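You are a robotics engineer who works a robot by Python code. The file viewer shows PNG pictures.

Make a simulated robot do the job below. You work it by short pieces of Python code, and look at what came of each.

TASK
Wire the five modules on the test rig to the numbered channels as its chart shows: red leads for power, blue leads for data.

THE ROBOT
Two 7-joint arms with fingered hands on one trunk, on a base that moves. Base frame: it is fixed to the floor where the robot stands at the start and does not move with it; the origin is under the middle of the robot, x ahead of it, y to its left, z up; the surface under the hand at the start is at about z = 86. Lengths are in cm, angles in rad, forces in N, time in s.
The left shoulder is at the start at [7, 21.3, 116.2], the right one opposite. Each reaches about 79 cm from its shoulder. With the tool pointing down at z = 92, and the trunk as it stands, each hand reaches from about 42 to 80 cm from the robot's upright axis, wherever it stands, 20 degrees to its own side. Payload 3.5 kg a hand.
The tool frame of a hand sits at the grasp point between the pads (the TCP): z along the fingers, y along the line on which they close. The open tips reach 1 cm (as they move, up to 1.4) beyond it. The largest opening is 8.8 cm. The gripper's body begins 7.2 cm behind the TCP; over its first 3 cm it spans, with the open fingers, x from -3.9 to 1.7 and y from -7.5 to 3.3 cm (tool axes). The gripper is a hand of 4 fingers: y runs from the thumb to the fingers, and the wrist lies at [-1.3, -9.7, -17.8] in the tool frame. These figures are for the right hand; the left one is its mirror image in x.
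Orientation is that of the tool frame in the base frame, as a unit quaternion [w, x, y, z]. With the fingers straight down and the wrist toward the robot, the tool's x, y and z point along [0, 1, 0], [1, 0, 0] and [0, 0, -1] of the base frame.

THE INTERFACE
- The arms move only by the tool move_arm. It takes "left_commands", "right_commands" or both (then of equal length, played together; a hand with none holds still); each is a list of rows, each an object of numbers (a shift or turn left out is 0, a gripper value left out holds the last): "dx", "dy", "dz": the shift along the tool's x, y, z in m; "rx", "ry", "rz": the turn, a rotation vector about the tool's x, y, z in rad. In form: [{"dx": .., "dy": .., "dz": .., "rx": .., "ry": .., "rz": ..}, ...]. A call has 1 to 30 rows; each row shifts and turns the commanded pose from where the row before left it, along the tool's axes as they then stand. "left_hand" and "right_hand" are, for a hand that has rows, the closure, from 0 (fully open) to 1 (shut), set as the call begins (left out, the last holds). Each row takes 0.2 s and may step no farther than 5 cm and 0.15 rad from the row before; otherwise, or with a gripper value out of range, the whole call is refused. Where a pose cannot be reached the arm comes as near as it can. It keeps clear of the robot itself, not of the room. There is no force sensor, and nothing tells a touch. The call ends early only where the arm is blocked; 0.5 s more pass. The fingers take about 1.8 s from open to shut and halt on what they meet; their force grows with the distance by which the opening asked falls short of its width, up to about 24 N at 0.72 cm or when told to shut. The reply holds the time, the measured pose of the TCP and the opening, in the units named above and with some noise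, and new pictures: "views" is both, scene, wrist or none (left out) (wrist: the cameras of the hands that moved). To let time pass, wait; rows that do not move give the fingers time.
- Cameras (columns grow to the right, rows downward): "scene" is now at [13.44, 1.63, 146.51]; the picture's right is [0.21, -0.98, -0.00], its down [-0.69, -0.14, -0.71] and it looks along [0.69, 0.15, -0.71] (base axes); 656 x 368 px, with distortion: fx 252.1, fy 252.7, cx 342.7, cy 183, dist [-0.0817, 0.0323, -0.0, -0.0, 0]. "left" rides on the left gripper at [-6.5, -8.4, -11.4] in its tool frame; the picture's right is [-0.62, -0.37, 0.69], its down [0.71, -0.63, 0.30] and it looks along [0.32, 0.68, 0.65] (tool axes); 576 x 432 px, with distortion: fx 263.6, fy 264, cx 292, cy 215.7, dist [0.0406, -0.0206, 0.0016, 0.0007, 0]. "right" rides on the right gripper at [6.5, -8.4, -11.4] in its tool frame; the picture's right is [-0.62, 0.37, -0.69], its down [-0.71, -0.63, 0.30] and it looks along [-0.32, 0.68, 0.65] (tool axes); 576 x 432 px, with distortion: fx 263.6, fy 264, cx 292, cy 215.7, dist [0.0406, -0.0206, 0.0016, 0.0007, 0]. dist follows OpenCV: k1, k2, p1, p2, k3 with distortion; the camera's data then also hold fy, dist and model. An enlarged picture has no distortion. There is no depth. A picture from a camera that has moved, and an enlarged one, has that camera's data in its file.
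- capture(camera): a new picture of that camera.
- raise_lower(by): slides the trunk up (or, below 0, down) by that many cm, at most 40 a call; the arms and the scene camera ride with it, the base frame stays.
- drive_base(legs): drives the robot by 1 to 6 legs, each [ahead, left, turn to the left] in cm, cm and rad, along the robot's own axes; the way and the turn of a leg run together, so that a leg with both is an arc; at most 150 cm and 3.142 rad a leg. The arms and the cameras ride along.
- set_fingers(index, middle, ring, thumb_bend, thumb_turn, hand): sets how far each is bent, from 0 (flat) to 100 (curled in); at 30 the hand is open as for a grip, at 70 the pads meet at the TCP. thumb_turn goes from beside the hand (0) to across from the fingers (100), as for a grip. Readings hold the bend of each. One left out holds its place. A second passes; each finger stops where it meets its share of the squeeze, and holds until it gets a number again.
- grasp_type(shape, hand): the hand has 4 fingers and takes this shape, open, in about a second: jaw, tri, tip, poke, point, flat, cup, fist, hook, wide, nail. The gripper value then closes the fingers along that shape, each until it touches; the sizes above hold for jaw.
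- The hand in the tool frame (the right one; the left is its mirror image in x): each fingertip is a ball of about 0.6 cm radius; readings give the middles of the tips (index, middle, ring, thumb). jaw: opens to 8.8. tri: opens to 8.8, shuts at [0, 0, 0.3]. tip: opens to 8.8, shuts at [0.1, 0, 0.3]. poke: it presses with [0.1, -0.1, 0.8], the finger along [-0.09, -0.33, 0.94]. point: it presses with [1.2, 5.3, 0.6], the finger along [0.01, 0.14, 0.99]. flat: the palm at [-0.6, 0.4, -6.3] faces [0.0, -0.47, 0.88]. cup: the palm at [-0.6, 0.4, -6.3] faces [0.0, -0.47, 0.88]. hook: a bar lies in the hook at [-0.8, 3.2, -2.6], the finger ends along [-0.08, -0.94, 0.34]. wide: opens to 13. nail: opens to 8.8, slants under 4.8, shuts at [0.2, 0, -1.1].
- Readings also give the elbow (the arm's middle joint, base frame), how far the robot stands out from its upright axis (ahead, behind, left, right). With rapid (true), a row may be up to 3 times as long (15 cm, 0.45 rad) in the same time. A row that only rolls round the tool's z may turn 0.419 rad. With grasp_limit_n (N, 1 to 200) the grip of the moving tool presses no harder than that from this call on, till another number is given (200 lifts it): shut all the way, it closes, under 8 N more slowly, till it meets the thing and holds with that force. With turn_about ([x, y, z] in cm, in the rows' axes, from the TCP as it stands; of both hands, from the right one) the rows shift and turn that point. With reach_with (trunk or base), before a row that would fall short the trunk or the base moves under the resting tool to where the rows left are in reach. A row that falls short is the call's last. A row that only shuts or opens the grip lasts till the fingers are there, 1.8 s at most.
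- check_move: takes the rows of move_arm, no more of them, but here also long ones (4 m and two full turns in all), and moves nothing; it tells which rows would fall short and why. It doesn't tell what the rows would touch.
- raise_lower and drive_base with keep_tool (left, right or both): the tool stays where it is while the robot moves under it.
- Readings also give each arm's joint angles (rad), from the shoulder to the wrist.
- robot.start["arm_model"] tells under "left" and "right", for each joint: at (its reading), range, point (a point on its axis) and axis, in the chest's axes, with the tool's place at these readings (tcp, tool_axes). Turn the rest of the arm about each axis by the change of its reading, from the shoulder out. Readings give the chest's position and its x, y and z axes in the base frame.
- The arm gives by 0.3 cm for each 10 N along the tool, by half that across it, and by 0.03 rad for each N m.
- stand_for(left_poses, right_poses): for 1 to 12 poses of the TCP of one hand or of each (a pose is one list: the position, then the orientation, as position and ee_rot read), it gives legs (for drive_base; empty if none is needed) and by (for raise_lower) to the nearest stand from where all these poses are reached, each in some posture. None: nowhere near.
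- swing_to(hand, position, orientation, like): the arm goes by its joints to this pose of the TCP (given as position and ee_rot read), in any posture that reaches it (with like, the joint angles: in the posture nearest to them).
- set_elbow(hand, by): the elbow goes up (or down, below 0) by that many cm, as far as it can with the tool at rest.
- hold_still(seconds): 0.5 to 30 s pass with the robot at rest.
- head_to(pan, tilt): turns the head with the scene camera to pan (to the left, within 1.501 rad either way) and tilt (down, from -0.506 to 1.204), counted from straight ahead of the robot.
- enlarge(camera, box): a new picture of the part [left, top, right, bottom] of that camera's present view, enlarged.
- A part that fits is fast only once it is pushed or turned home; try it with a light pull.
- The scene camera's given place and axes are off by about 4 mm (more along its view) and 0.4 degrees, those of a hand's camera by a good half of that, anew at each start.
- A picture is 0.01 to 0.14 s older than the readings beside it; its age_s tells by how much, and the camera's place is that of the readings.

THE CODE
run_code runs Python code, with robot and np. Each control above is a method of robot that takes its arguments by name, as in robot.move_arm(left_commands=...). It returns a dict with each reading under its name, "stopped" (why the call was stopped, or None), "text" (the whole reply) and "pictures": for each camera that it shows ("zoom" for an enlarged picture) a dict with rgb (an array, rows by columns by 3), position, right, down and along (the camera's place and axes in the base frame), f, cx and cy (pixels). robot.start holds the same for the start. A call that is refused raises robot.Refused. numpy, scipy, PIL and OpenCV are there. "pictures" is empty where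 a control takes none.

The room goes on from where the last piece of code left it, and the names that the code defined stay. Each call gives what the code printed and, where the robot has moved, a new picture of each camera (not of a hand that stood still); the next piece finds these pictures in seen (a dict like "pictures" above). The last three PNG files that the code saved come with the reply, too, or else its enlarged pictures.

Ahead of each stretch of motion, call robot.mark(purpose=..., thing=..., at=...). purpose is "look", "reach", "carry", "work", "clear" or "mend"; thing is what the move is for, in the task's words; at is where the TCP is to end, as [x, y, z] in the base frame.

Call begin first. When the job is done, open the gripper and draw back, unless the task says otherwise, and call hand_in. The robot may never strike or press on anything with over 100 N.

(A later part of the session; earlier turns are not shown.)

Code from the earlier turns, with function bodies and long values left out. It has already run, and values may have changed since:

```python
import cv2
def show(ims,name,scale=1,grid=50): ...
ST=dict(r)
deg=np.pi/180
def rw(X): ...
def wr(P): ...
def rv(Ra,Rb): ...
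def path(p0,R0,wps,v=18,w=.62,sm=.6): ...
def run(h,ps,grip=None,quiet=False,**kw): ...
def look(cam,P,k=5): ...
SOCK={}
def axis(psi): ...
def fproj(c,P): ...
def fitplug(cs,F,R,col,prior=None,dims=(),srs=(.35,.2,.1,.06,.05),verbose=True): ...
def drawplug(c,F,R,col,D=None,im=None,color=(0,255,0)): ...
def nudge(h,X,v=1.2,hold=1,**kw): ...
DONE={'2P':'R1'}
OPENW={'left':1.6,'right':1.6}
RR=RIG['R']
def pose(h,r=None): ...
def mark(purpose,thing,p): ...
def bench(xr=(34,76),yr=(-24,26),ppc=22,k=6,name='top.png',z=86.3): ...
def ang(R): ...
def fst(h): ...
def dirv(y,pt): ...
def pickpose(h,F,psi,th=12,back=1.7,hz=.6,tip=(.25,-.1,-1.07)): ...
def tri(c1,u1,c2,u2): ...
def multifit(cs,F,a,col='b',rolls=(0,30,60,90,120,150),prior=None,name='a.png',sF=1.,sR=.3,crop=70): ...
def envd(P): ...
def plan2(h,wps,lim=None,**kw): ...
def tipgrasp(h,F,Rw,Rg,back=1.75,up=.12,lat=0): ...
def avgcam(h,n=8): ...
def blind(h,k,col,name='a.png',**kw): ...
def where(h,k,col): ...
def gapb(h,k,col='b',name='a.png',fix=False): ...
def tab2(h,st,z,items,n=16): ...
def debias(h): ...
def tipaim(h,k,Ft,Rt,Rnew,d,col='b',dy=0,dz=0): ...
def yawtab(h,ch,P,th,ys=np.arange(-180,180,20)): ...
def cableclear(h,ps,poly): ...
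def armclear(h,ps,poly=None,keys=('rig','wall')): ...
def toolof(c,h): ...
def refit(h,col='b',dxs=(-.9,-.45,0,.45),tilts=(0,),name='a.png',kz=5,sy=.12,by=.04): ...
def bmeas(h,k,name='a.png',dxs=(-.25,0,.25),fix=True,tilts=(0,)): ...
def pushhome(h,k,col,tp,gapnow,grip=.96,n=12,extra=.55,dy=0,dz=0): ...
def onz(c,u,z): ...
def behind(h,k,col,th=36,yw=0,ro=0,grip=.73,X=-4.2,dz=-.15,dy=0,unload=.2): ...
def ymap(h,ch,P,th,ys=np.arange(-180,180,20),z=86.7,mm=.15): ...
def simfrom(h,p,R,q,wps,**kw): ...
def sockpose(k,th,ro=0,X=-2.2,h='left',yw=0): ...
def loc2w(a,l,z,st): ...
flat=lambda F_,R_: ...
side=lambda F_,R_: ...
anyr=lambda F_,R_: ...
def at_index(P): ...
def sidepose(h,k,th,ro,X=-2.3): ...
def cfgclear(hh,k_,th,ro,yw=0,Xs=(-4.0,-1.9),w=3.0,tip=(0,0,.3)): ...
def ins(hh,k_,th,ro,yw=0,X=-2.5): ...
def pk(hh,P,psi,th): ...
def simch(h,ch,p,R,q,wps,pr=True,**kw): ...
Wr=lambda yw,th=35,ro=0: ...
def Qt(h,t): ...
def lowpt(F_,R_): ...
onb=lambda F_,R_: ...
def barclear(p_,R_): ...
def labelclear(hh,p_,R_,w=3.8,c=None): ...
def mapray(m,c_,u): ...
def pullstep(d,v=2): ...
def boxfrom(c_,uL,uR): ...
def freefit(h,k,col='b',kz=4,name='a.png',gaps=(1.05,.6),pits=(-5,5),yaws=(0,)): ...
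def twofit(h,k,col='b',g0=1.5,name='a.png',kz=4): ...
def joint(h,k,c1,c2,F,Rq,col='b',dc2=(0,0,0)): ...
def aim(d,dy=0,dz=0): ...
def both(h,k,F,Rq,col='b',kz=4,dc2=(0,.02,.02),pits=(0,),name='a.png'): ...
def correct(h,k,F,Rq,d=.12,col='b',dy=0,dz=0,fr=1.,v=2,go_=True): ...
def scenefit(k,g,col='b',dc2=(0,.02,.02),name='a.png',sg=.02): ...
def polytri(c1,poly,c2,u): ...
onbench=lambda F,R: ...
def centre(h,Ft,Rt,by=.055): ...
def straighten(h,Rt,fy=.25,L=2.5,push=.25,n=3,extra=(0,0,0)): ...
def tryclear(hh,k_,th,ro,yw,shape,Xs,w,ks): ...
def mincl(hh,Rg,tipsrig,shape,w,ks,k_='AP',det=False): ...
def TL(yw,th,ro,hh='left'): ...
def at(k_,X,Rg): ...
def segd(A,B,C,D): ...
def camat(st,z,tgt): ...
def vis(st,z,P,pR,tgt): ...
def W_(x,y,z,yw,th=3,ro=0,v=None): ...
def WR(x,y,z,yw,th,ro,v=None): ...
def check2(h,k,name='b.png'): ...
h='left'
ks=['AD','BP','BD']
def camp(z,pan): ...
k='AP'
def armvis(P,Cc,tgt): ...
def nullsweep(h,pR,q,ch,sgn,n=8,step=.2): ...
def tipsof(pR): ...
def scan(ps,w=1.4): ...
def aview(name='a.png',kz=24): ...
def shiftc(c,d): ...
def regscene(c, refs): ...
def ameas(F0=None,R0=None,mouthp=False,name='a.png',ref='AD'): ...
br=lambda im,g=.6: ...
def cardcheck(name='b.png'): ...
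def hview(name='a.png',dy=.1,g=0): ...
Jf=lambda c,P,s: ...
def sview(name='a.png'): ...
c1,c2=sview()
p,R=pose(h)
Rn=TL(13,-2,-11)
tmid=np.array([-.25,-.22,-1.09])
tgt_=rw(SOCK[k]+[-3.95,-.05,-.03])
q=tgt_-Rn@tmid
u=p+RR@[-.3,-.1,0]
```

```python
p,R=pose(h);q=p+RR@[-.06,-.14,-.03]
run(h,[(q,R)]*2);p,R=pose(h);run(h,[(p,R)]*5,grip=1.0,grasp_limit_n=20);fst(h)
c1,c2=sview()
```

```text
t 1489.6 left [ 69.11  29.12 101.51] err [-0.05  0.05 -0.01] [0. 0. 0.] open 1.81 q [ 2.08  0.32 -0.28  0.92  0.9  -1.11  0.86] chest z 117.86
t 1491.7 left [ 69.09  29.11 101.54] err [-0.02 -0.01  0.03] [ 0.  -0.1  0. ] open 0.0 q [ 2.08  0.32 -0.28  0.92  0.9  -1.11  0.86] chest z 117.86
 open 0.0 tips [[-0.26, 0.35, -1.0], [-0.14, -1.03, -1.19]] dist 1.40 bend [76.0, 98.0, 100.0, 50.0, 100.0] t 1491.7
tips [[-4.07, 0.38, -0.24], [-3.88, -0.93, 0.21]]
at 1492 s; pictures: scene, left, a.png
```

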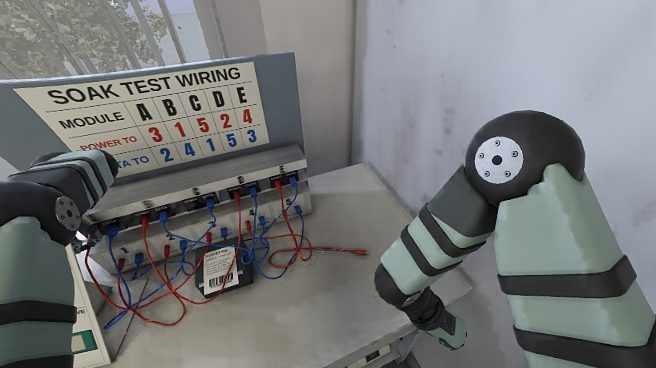

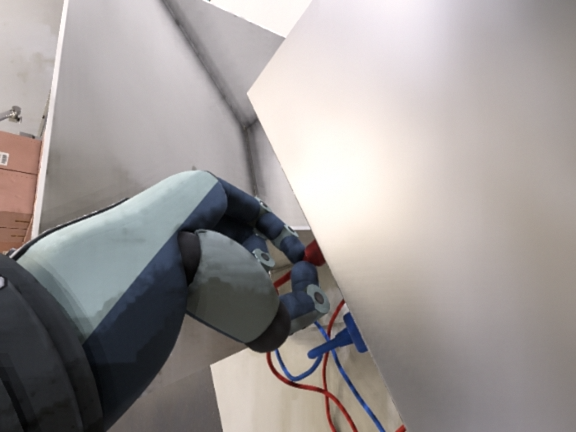

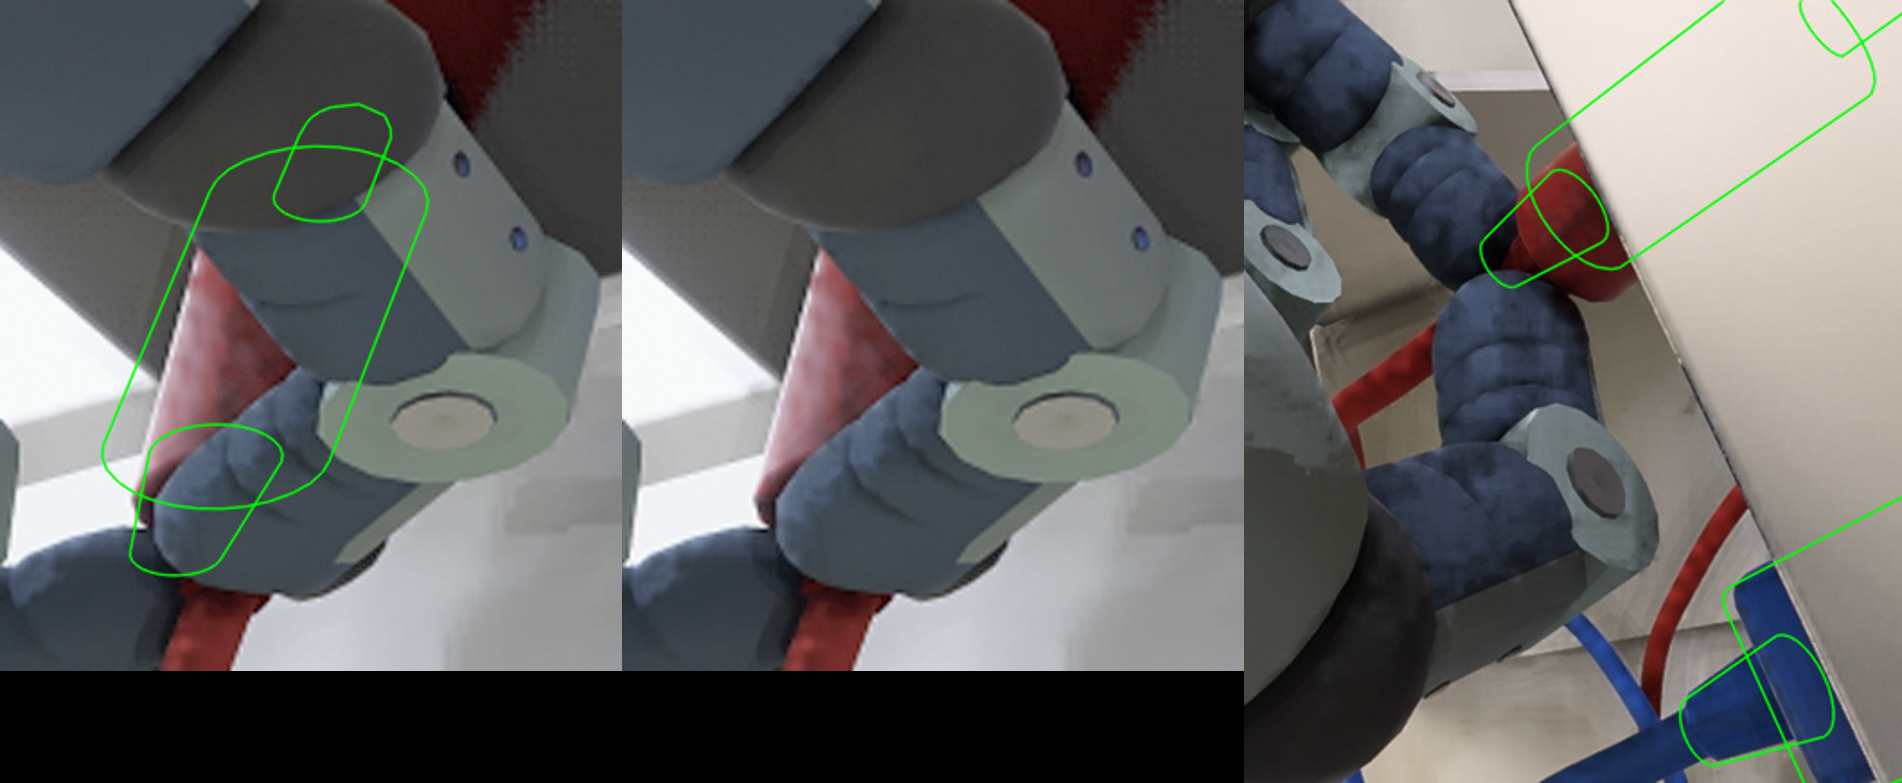

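```python
def tail(o1,o2):
    Pt=rw(SOCK[k]+[-2.8,.55,.3]);A=np.r_[Jf(c1,Pt,1.8),Jf(c2,Pt,1.8)];x,res,_,_=np.linalg.lstsq(A,np.r_[o1,o2].astype(float),rcond=None);print('tail offset from flush',x.round(2),np.sqrt(res).round(1));return x
x=tail([-22,53],[30,48])
```

```text
tail offset from flush [-0.51 -0.24 -0.12] [2.9]
at 1492 s; pictures: none, as the robot has not moved
```

```python
mark('work','red plug in module A power: push it home from behind',pose(h)[0]+RR@[.8,0,0])
p,R=pose(h);a=p+RR@[.1,.3,.13];q=p+RR@[.45,.3,.13]
run(h,path(p,R,[(a,R),(q,R)],v=.9,sm=.2)+[(q,R)]);fst(h)
c1,c2=sview()
```

```text
t 1493.1 left [ 69.3   29.55 101.54] err [-0.21  0.1  -0.13] [-0.1  0.2 -0. ] open 0.0 q [ 2.06  0.32 -0.3   0.89  0.88 -1.13  0.86] chest z 117.88
 open 0.0 tips [[-0.26, 0.35, -1.0], [0.01, -0.86, -1.11]] dist 1.24 bend [76.0, 100.0, 100.0, 50.0, 100.0] t 1493.1
tips [[-3.83, 0.87, -0.07], [-3.83, -0.32, 0.27]]
at 1493 s; pictures: scene, left, a.png
```

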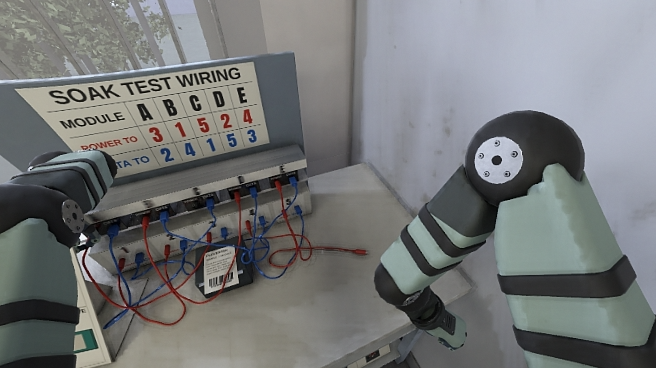

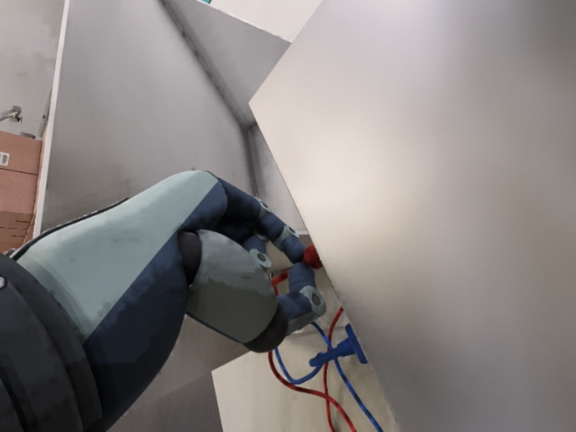

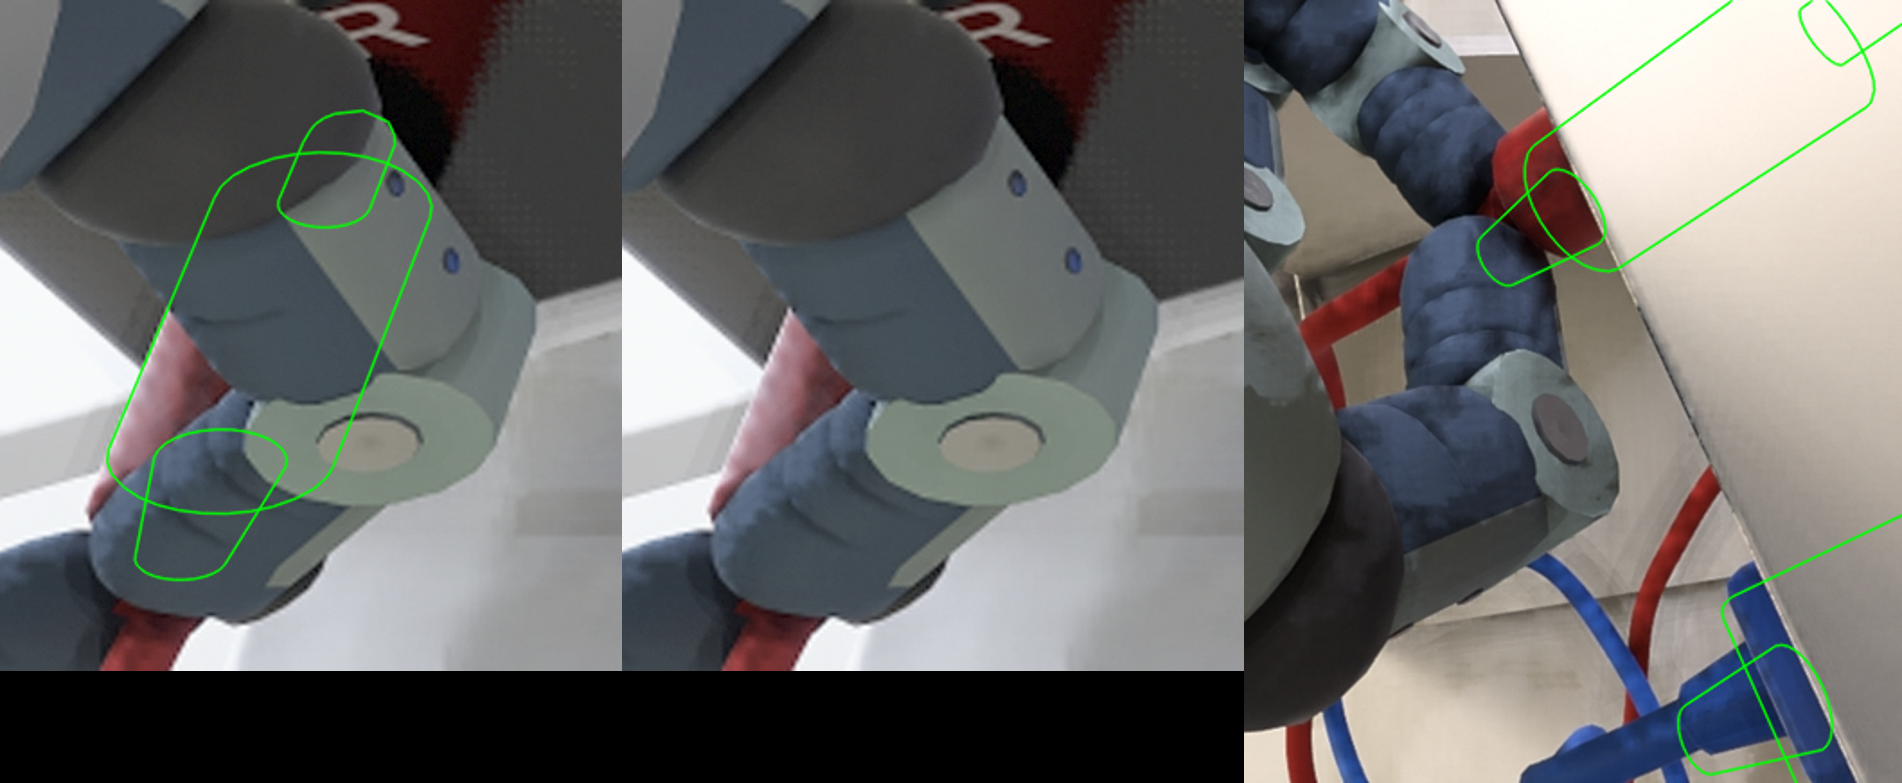

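```python
x=tail([-39,34],[-18,52])
c=look(h,[rw(SOCK[k]+[-3.8,0,0])],6);c3=look('scene',[rw(SOCK[k]+[-4.2,0,0])],22);show([br(c['rgb'],.7),br(c3['rgb'],.7)[:,100:-100]],'a.png',scale=1.8,grid=0)
```

```text
tail offset from flush [-0.54 -0.02 -0.01] [1.5]
at 1493 s; pictures: a.png
```

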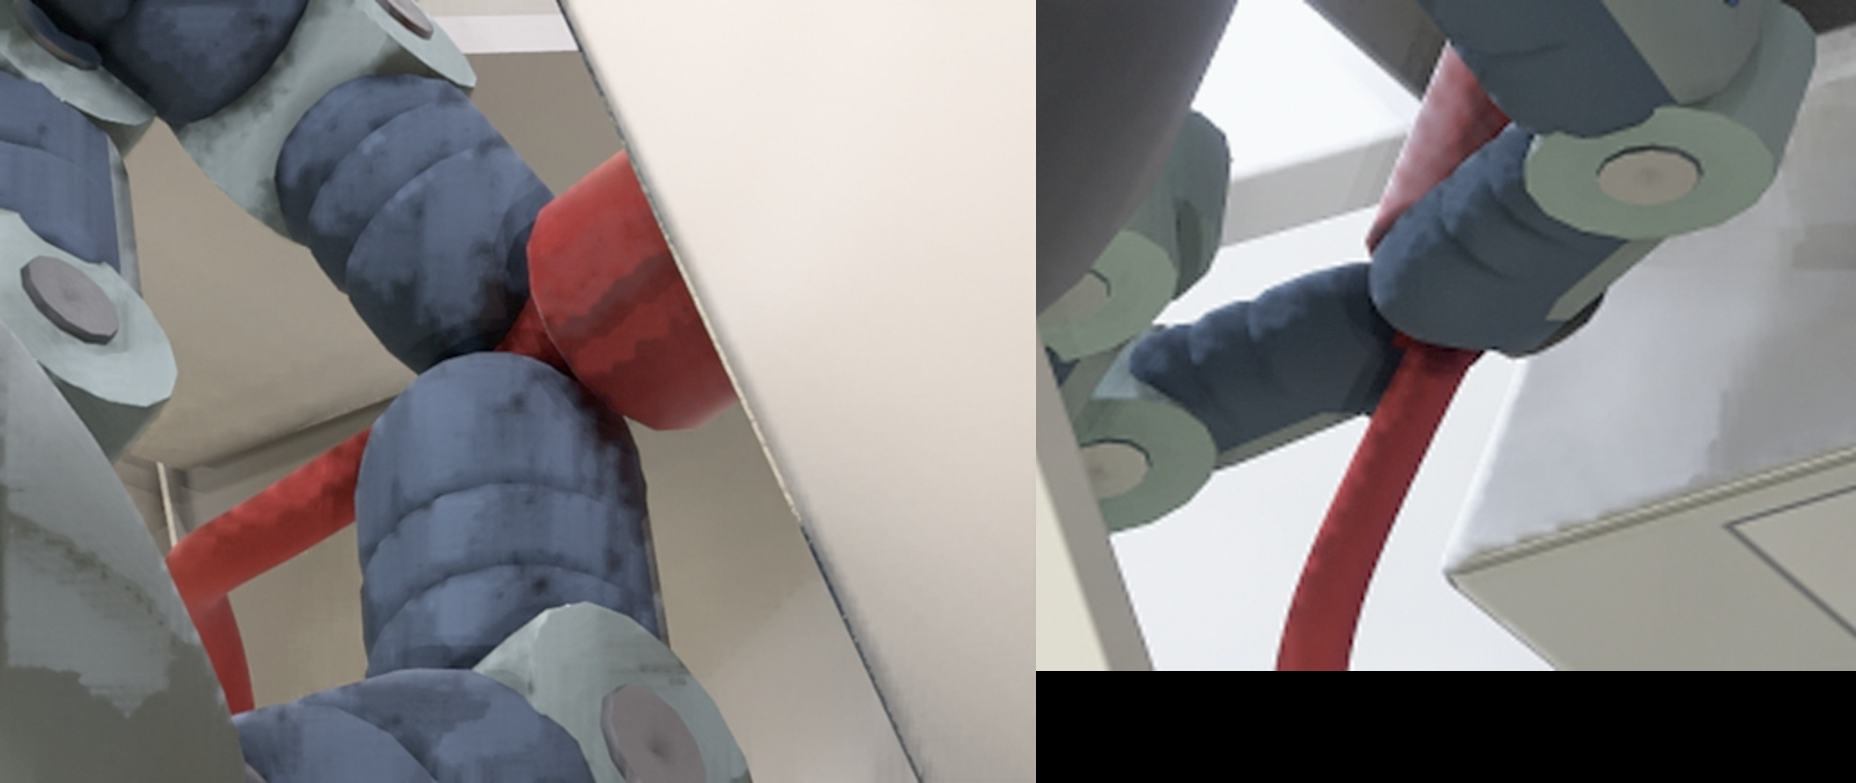

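```python
nudge(h,[.8,-.03,0],v=1.0,hold=2);fst(h)
c1,c2=sview()
```

```text
t 1494.8 left [ 69.92  29.47 101.7 ] err [-0.18 -0.13  0.16] [ 0.4 -0.3 -0.4] open 0.0 q [ 2.02  0.32 -0.33  0.81  0.86 -1.2   0.87] chest z 117.95
 open 0.0 tips [[-0.26, 0.35, -1.0], [0.21, -0.75, -1.16]] dist 1.21 bend [76.0, 100.0, 100.0, 50.0, 100.0] t 1494.8
tips [[-3.18, 0.78, 0.06], [-3.39, -0.34, 0.46]]
at 1495 s; pictures: scene, left, a.png
```

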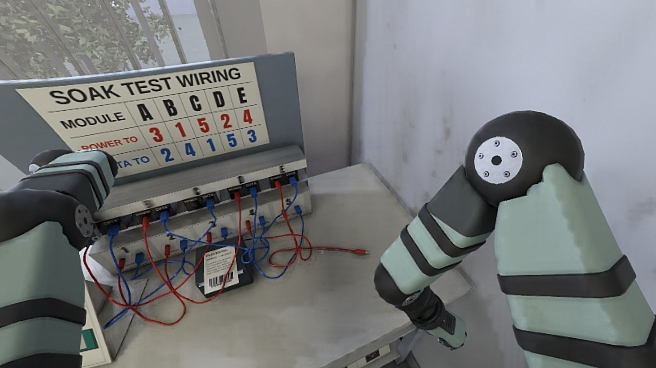

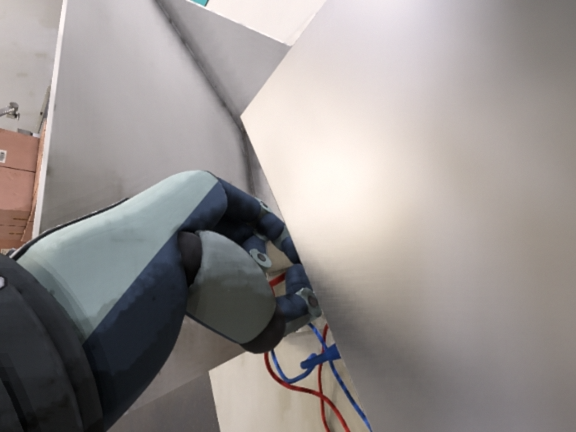

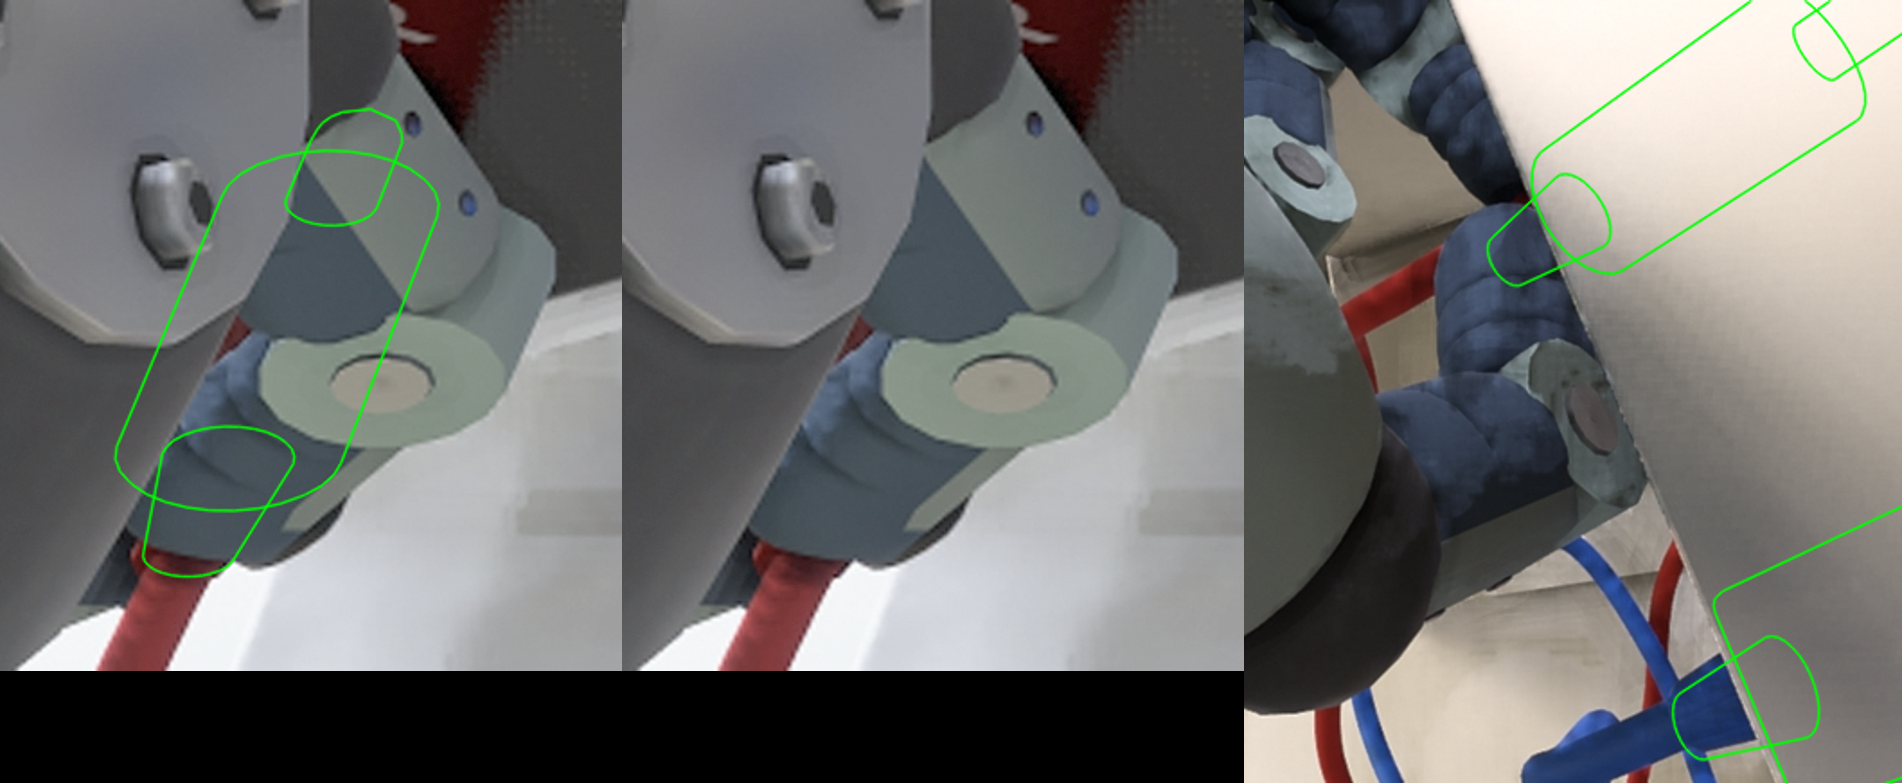

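```python
p,R=pose(h);a=p+RR@[.1,-.04,-.03]
mark('work','press and light pull on the red plug in module A power',p)
run(h,[(a,R)]*2);p,R=pose(h);b_=p+RR@[-1.3,0,-.05]
run(h,path(p,R,[(b_,R)],v=2.0,sm=.2)+[(b_,R)],grasp_limit_n=12);fst(h)
c1,c2=sview()
```

```text
t 1495.5 left [ 69.95  29.48 101.69] err [-0.07  0.04  0.02] [0. 0. 0.] open 0.0 q [ 2.01  0.32 -0.33  0.8   0.85 -1.2   0.87] chest z 117.95
t 1496.9 left [ 69.44  29.39 101.51] err [ 0.78  0.04 -0.13] [-0.   0.   0.4] open 0.0 q [ 2.08  0.32 -0.28  0.91  0.89 -1.11  0.86] chest z 117.9
 open 0.0 tips [[-0.42, 0.32, -1.03], [-0.11, -0.93, -1.18]] dist 1.30 bend [76.0, 100.0, 100.0, 50.0, 100.0] t 1496.9
tips [[-3.53, 0.61, 0.03], [-3.56, -0.62, 0.43]]
at 1497 s; pictures: scene, left, a.png
```

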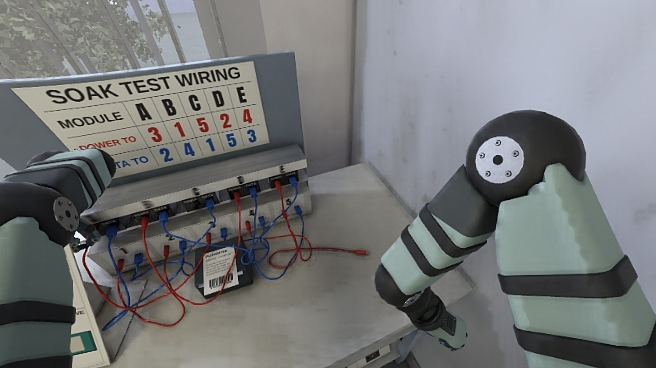

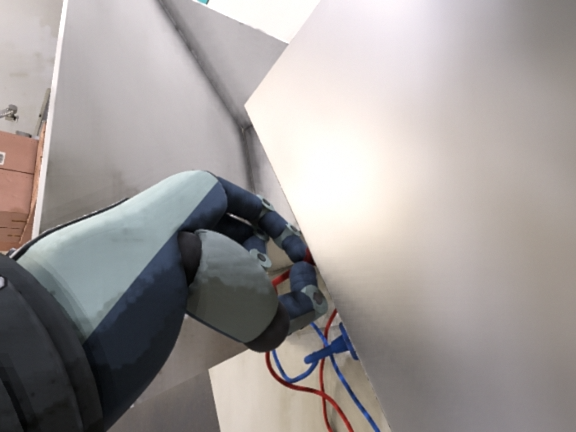

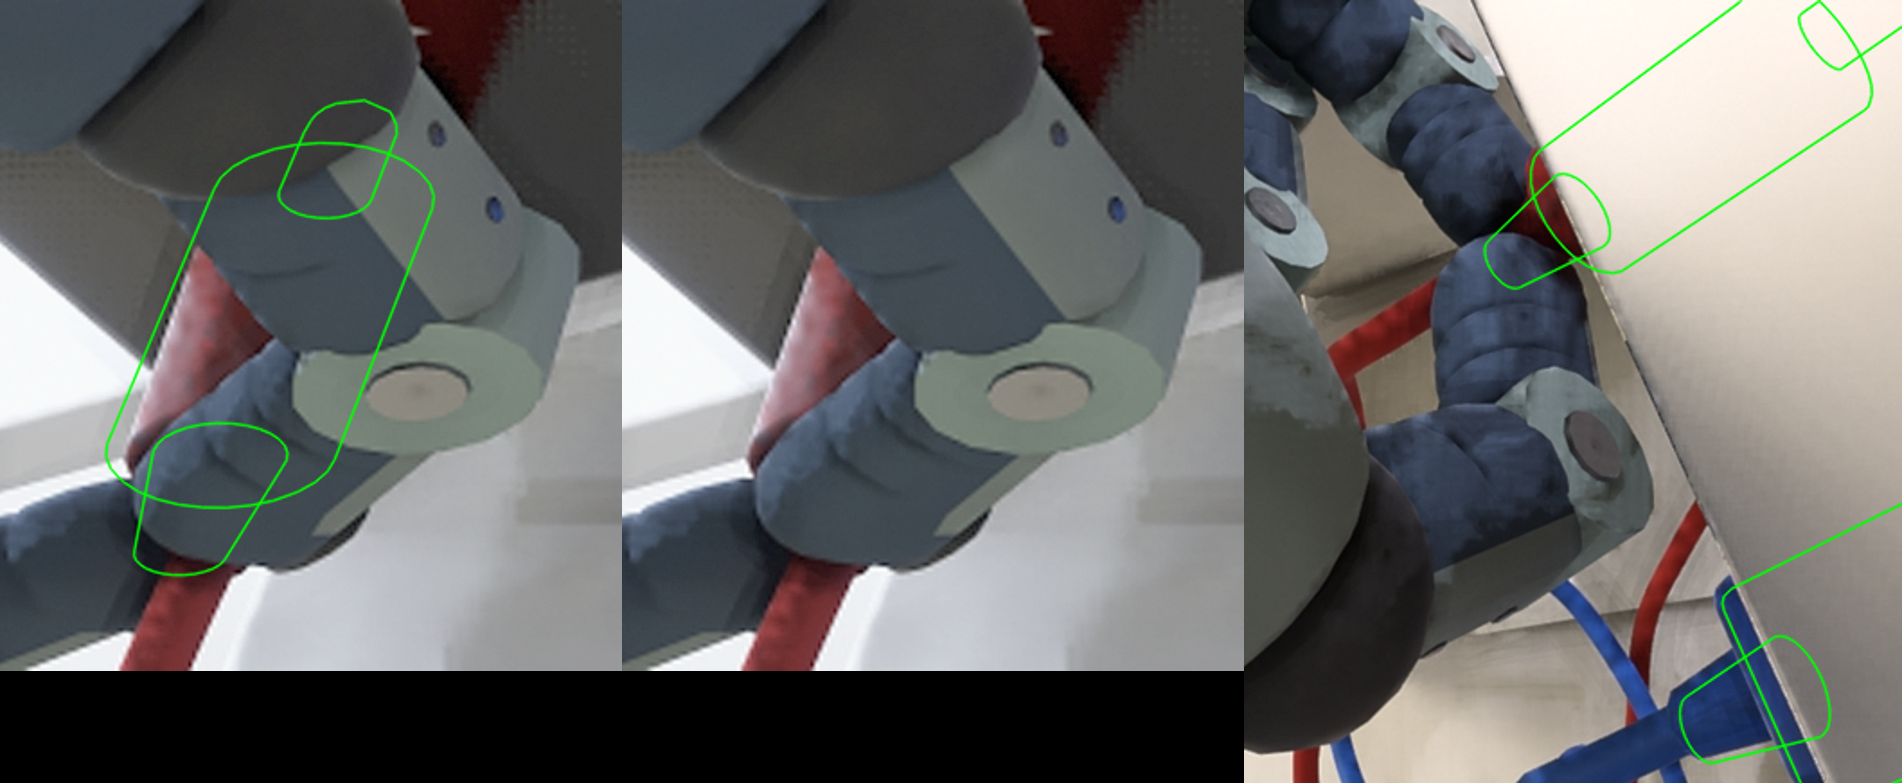

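```python
DONE['AP']='R2'
c=look('scene',[np.array([59.,-33,86.6])],18)
F4,R4=multifit([c],np.array([57.9,-35.2,86.65]),axis(-118*deg),col='r',prior=onbench,sF=1.5,name='b.png')
cs=bench(xr=(48,80),yr=(-40,16),ppc=28,k=6,name='top.png')
c=look('scene',[np.array([68.,-12,91])],5);show([c['rgb']],'a.png',scale=2.4,grid=0)
```

```text
117 [ 58.65 -33.84  86.65] yaw -115 pitch -1 roll 0
at 1497 s; pictures: b.png, top.png, a.png
```

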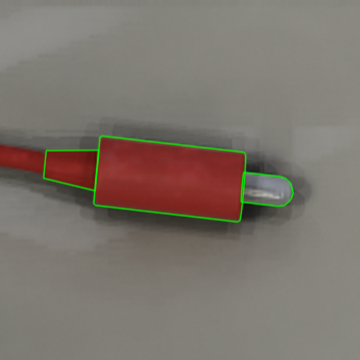

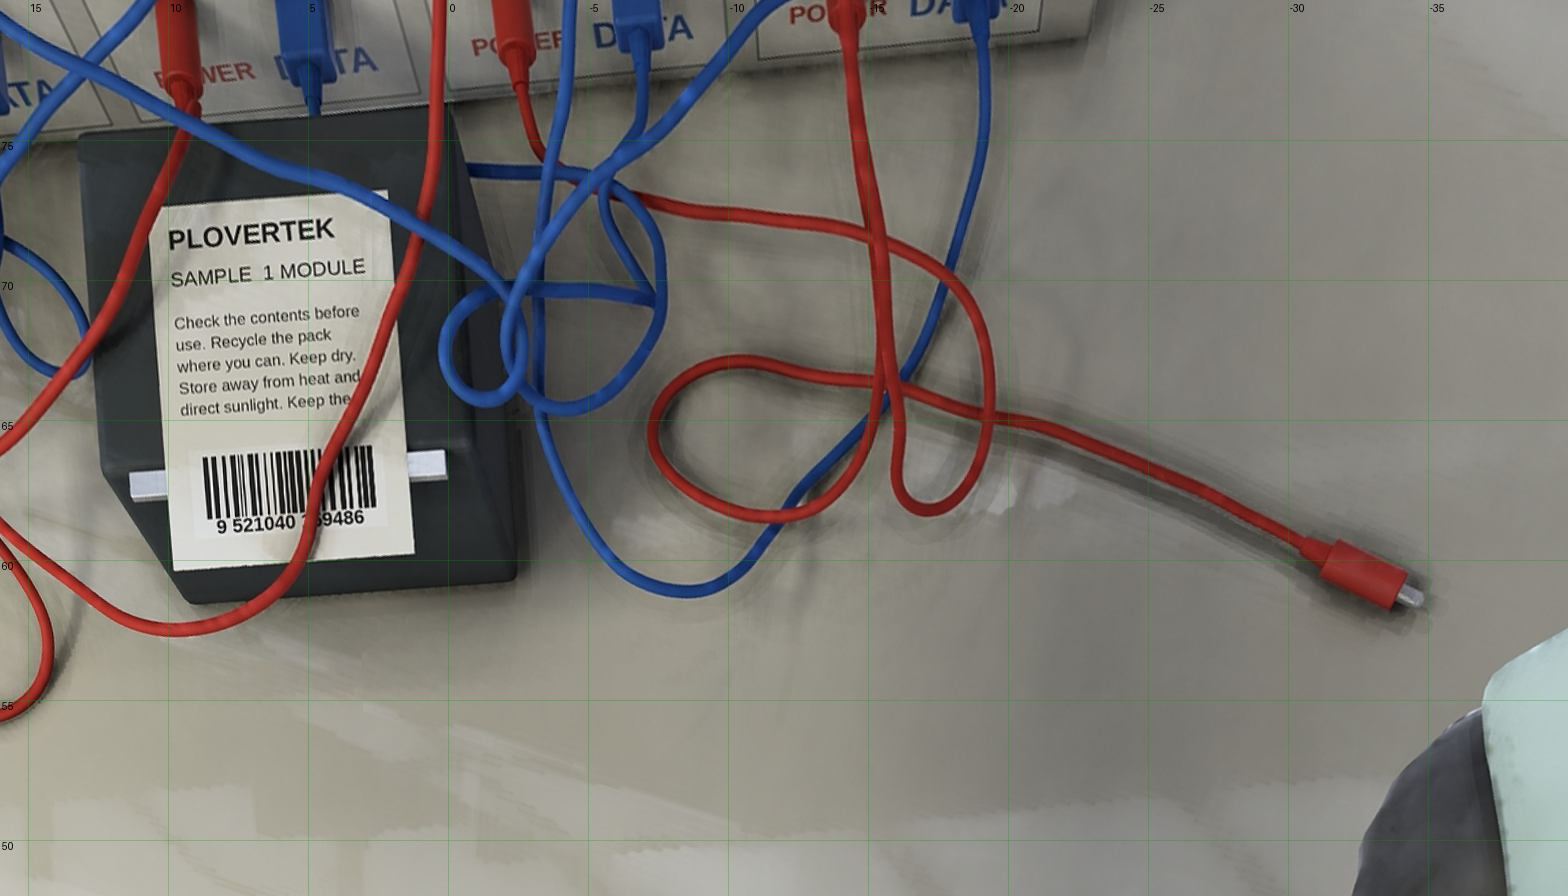

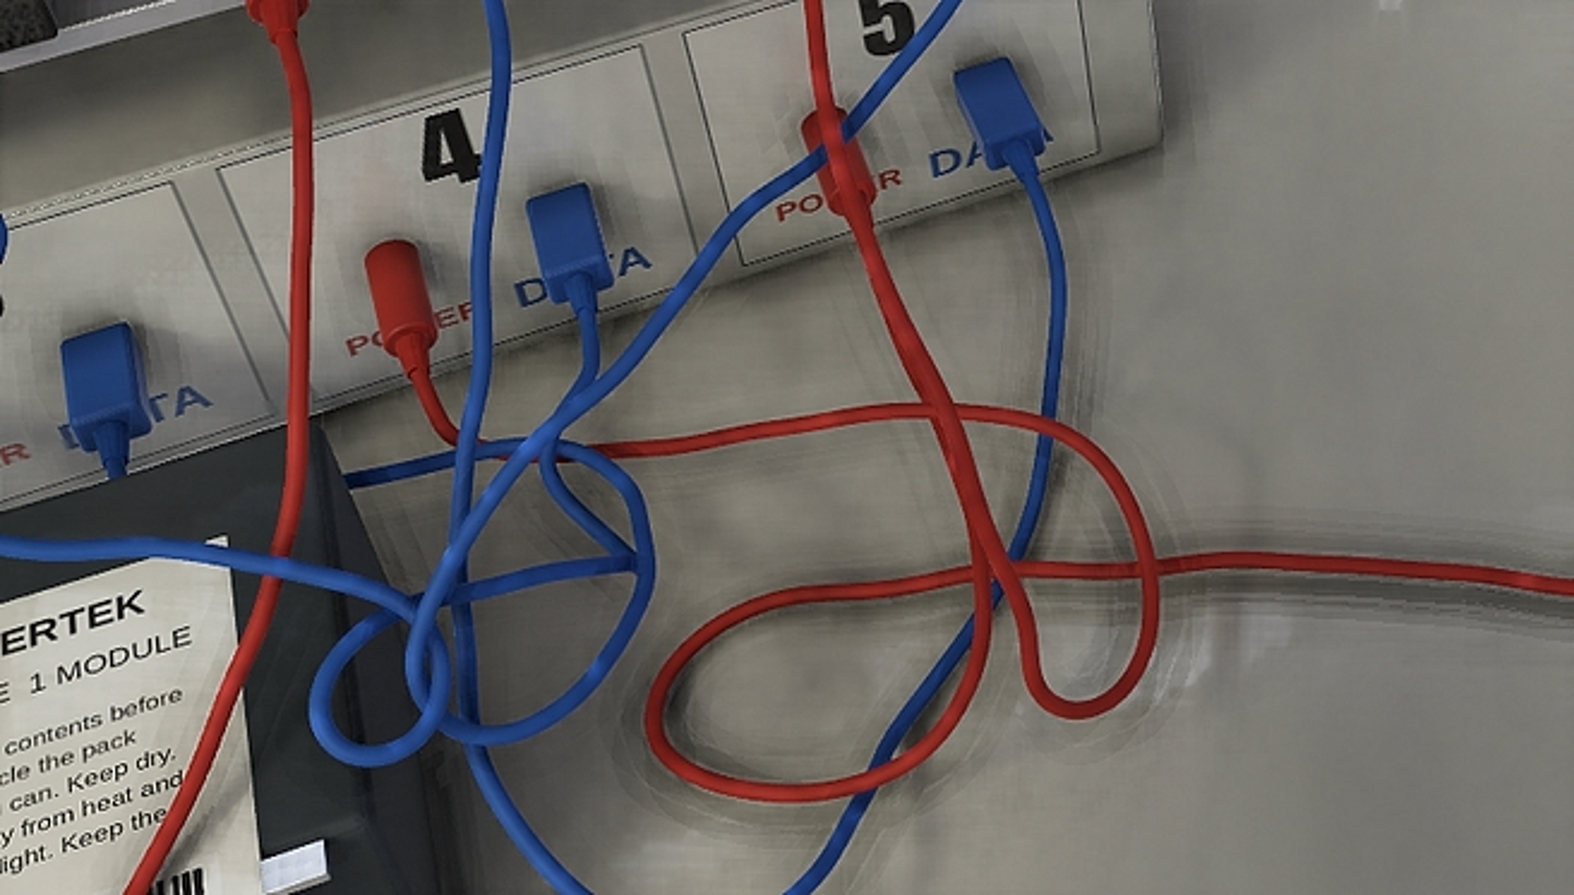

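```python
p,R=pose(h);OPENW[h]=2.0;Rm=TL(8,-2,-12)
pg,Rg=pickpose(h,F4,-115,th=11,back=1.8,hz=.62)
out=[(p+RR@[-.1,0,1.3],R,3),at('AP',[-3.7,-.4,2.6],Rm)+(5,),at('AP',[-3.7,-5,2.9],Rm)+(8,),at('AP',[-4.2,-9,3.2],Rm)+(10,),at('AP',[-7.5,-14,4.0],TL(0,0,-8))]
wps=out+[W_(63.5,1,106,-30,5),W_(61,-16,101,-72,8),W_(59.8,-29,93,-108,11),(pg+[0,0,2.6],Rg,7)]
ps=plan2(h,wps,lim=dict(board=.5));_=simfrom(h,p,R,np.array(ST['left_joint angles']),wps)
for p_,R_ in ps[:11]: t_=tipsof((p_,R_));print(t_.round(1),mincl(h,R_,t_,'nail',2.0,ks+['AP'],det=True))
print(ST['right_elbow'],pose('right')[0])
```

```text
sim rows 34 err 0.00 margin 0.29 q [ 1.85 -0.1   0.87  1.42  0.59  0.24 -0.13] elbow [ 47.  -3. 124.] {'rig': (1.1, 34, 0), 'board': (0.9, 31, 4), 'table': (2.6, 40, 33), 'wall': (21.1, 42, 33), 'box': (11.2, 46, 20)} 
check: every row is in reach 
0.59/4 0.60/4 0.61/4 0.62/4 0.63/4 0.63/4 0.62/4 0.61/4 0.59/1 0.56/1 0.52/1 0.49/1 0.46/1 0.42/1 0.39/1 0.37/1 0.35/1 0.34/1 0.34/1 0.34/1 0.34/1 0.33/1 0.33/1 0.33/1 0.32/1 0.32/1 0.32/1 0.31/1 0.30/1 0.30/1 0.29/1 0.29/1 0.29/1 0.30/1 [ 1.85 -0.1   0.87  1.42  0.59  0.24 -0.13] {'rig': 1.1, 'board': 0.9, 'table': 2.6, 'wall': 21.1, 'box': 11.2}
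[-3.6  0.1  0. ] {'rig': (1.1, 34), 'board': (1.0, 42), 'AD': (0.4, 44), 'AP': (0.3, 43)}
[-3.6  0.1  0.3] {'rig': (1.2, 34), 'board': (1.1, 42), 'AD': (0.7, 44), 'AP': (0.4, 43)}
[-3.7  0.1  0.9] {'rig': (1.2, 36), 'board': (1.1, 42), 'AD': (1.2, 44), 'AP': (0.7, 43)}
[-3.7 -0.   1.6] {'rig': (1.4, 36), 'board': (1.0, 31), 'AD': (1.8, 44), 'AP': (1.0, 40)}
[-3.7 -0.6  2.3] {'rig': (1.7, 36), 'board': (0.9, 31), 'AP': (1.3, 40)}
[-3.7 -1.7  2.7] {'rig': (1.9, 36), 'board': (0.9, 32), 'AD': (1.9, 43), 'AP': (1.4, 40)}
[-3.7 -3.3  2.8] {'rig': (1.9, 36), 'board': (1.2, 32), 'AD': (2.0, 43), 'AP': (1.8, 41)}
[-3.8 -4.9  2.9] {'rig': (2.0, 36), 'board': (1.4, 32), 'AD': (1.7, 40)}
[-3.9 -6.8  3. ] {'board': (1.6, 32), 'AD': (1.9, 40)}
[-4.5 -8.9  3.2] {}
[ -5.9 -11.6   3.6] {}
[33.99, -35.78, 135.17] [ 32.81 -39.95  90.36]
at 1497 s; pictures: scene
```

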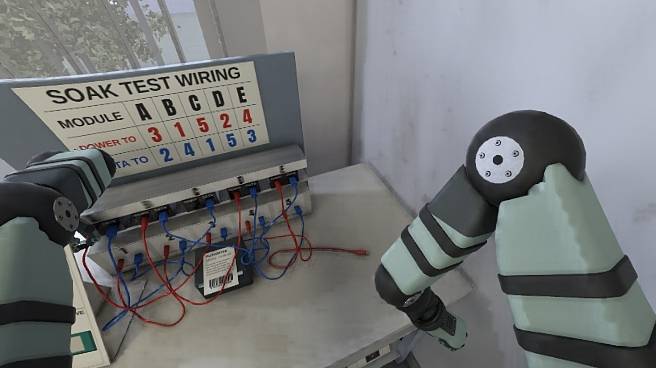

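```python
out[0]=(p+RR@[.1,0,1.3],R,3)
mark('clear','red plug in module A power',out[-1][0])
run(h,[(p+RR@[.2,0,0],R)]*3+path(p+RR@[.2,0,0],R,out),grip=.79);fst(h)
c2=look('scene',[rw(SOCK[k]+[-1.8,-1.7,0])],18);d2=regscene(c2,['AD']);c2=shiftc(c2,d2);c2b=dict(c2,rgb=br(c2['rgb'],.7))
im2=drawplug(c2b,rw(SOCK['AP']),RR,'r');c=look(h,[rw(SOCK[k]+[-1.5,-2,0])],4)
show([im2[:,60:-60],c2b['rgb'][:,60:-60],c['rgb']],'a.png',scale=1.2,grid=0)
```

```text
t 1500.7 left [ 66.75  14.93 105.62] err [-0.3  -0.13  0.11] [-0.2  0.1  0.1] open 1.88 q [ 2.39  0.13  0.04  1.41  1.03 -0.84  1.01] chest z 117.98
 open 1.88 tips [[-0.21, 1.59, -0.98], [-0.15, -1.63, -1.15]] dist 3.23 bend [71.0, 93.0, 95.0, 50.0, 100.0] t 1500.7
at 1501 s; pictures: scene, left, a.png
```

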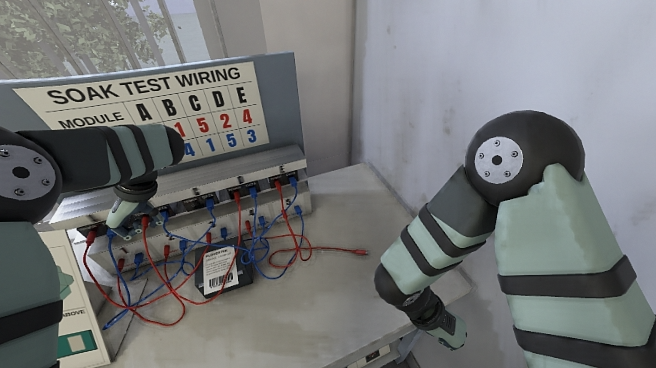

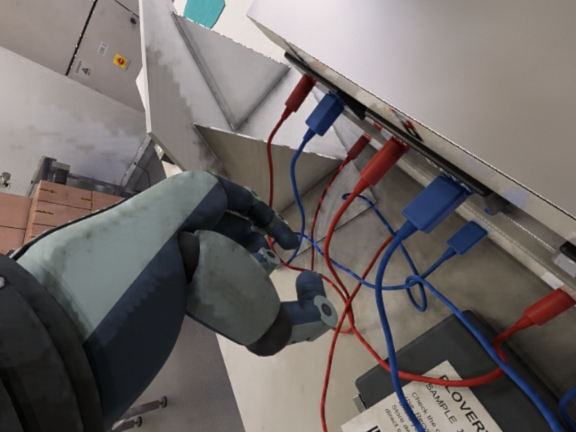

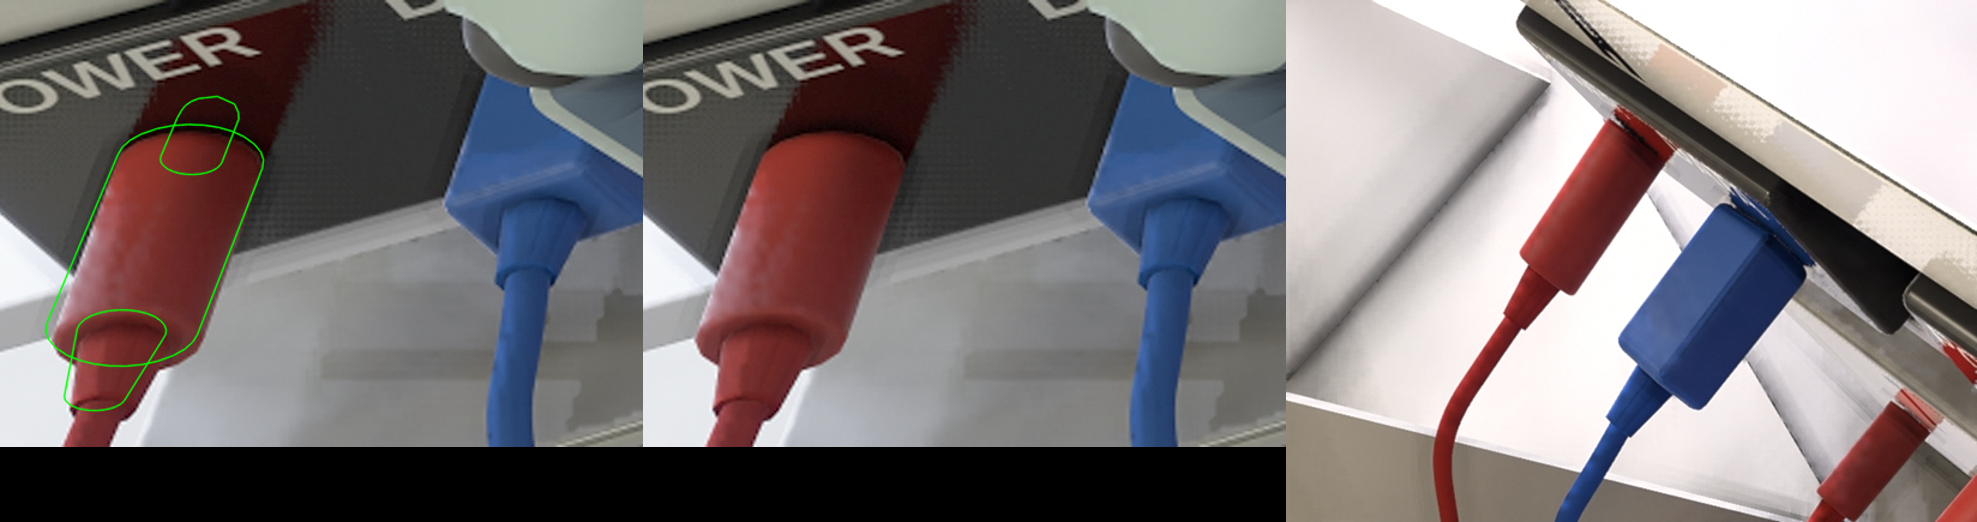

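```python
c=look(h,[rw(SOCK[k]+[-1.3,-2,0])],6);S0=rw(SOCK['AD'])
Fd,Rd,_=fitplug([c],S0,RR,'b',prior=lambda F,R:np.r_[rv(RR,R)/.01,(F-S0)[2]/.003],srs=(.3,.2,.1,.06,.04),verbose=False);S1=rw(SOCK['AP'])
Fa,Ra,_=fitplug([c],S1+Fd-S0,RR,'r',prior=lambda F,R:np.r_[rv(RR,R)/.03,(F-S1)[2]/.003],srs=(.3,.2,.1,.06,.04),verbose=False)
print('AD',((Fd-S0)@RR).round(3),ang(Rd),'AP',((Fa-S1)@RR).round(3),ang(Ra))
im=drawplug(c,Fd,Rd,'b');im=drawplug(dict(c,rgb=im),Fa,Ra,'r');c3=look(h,[rw(SOCK[k]+[-.3,0,0])],14);show([im,br(c3['rgb'],.7)],'a.png',scale=1.6,grid=0)
```

```text
AD [ 0.086 -0.151 -0.001] yaw 0.1 pitch 0.2 roll -0.7 AP [ 0.097 -0.148 -0.001] yaw -1.4 pitch 3.5 roll 0.1
at 1501 s; pictures: a.png
```

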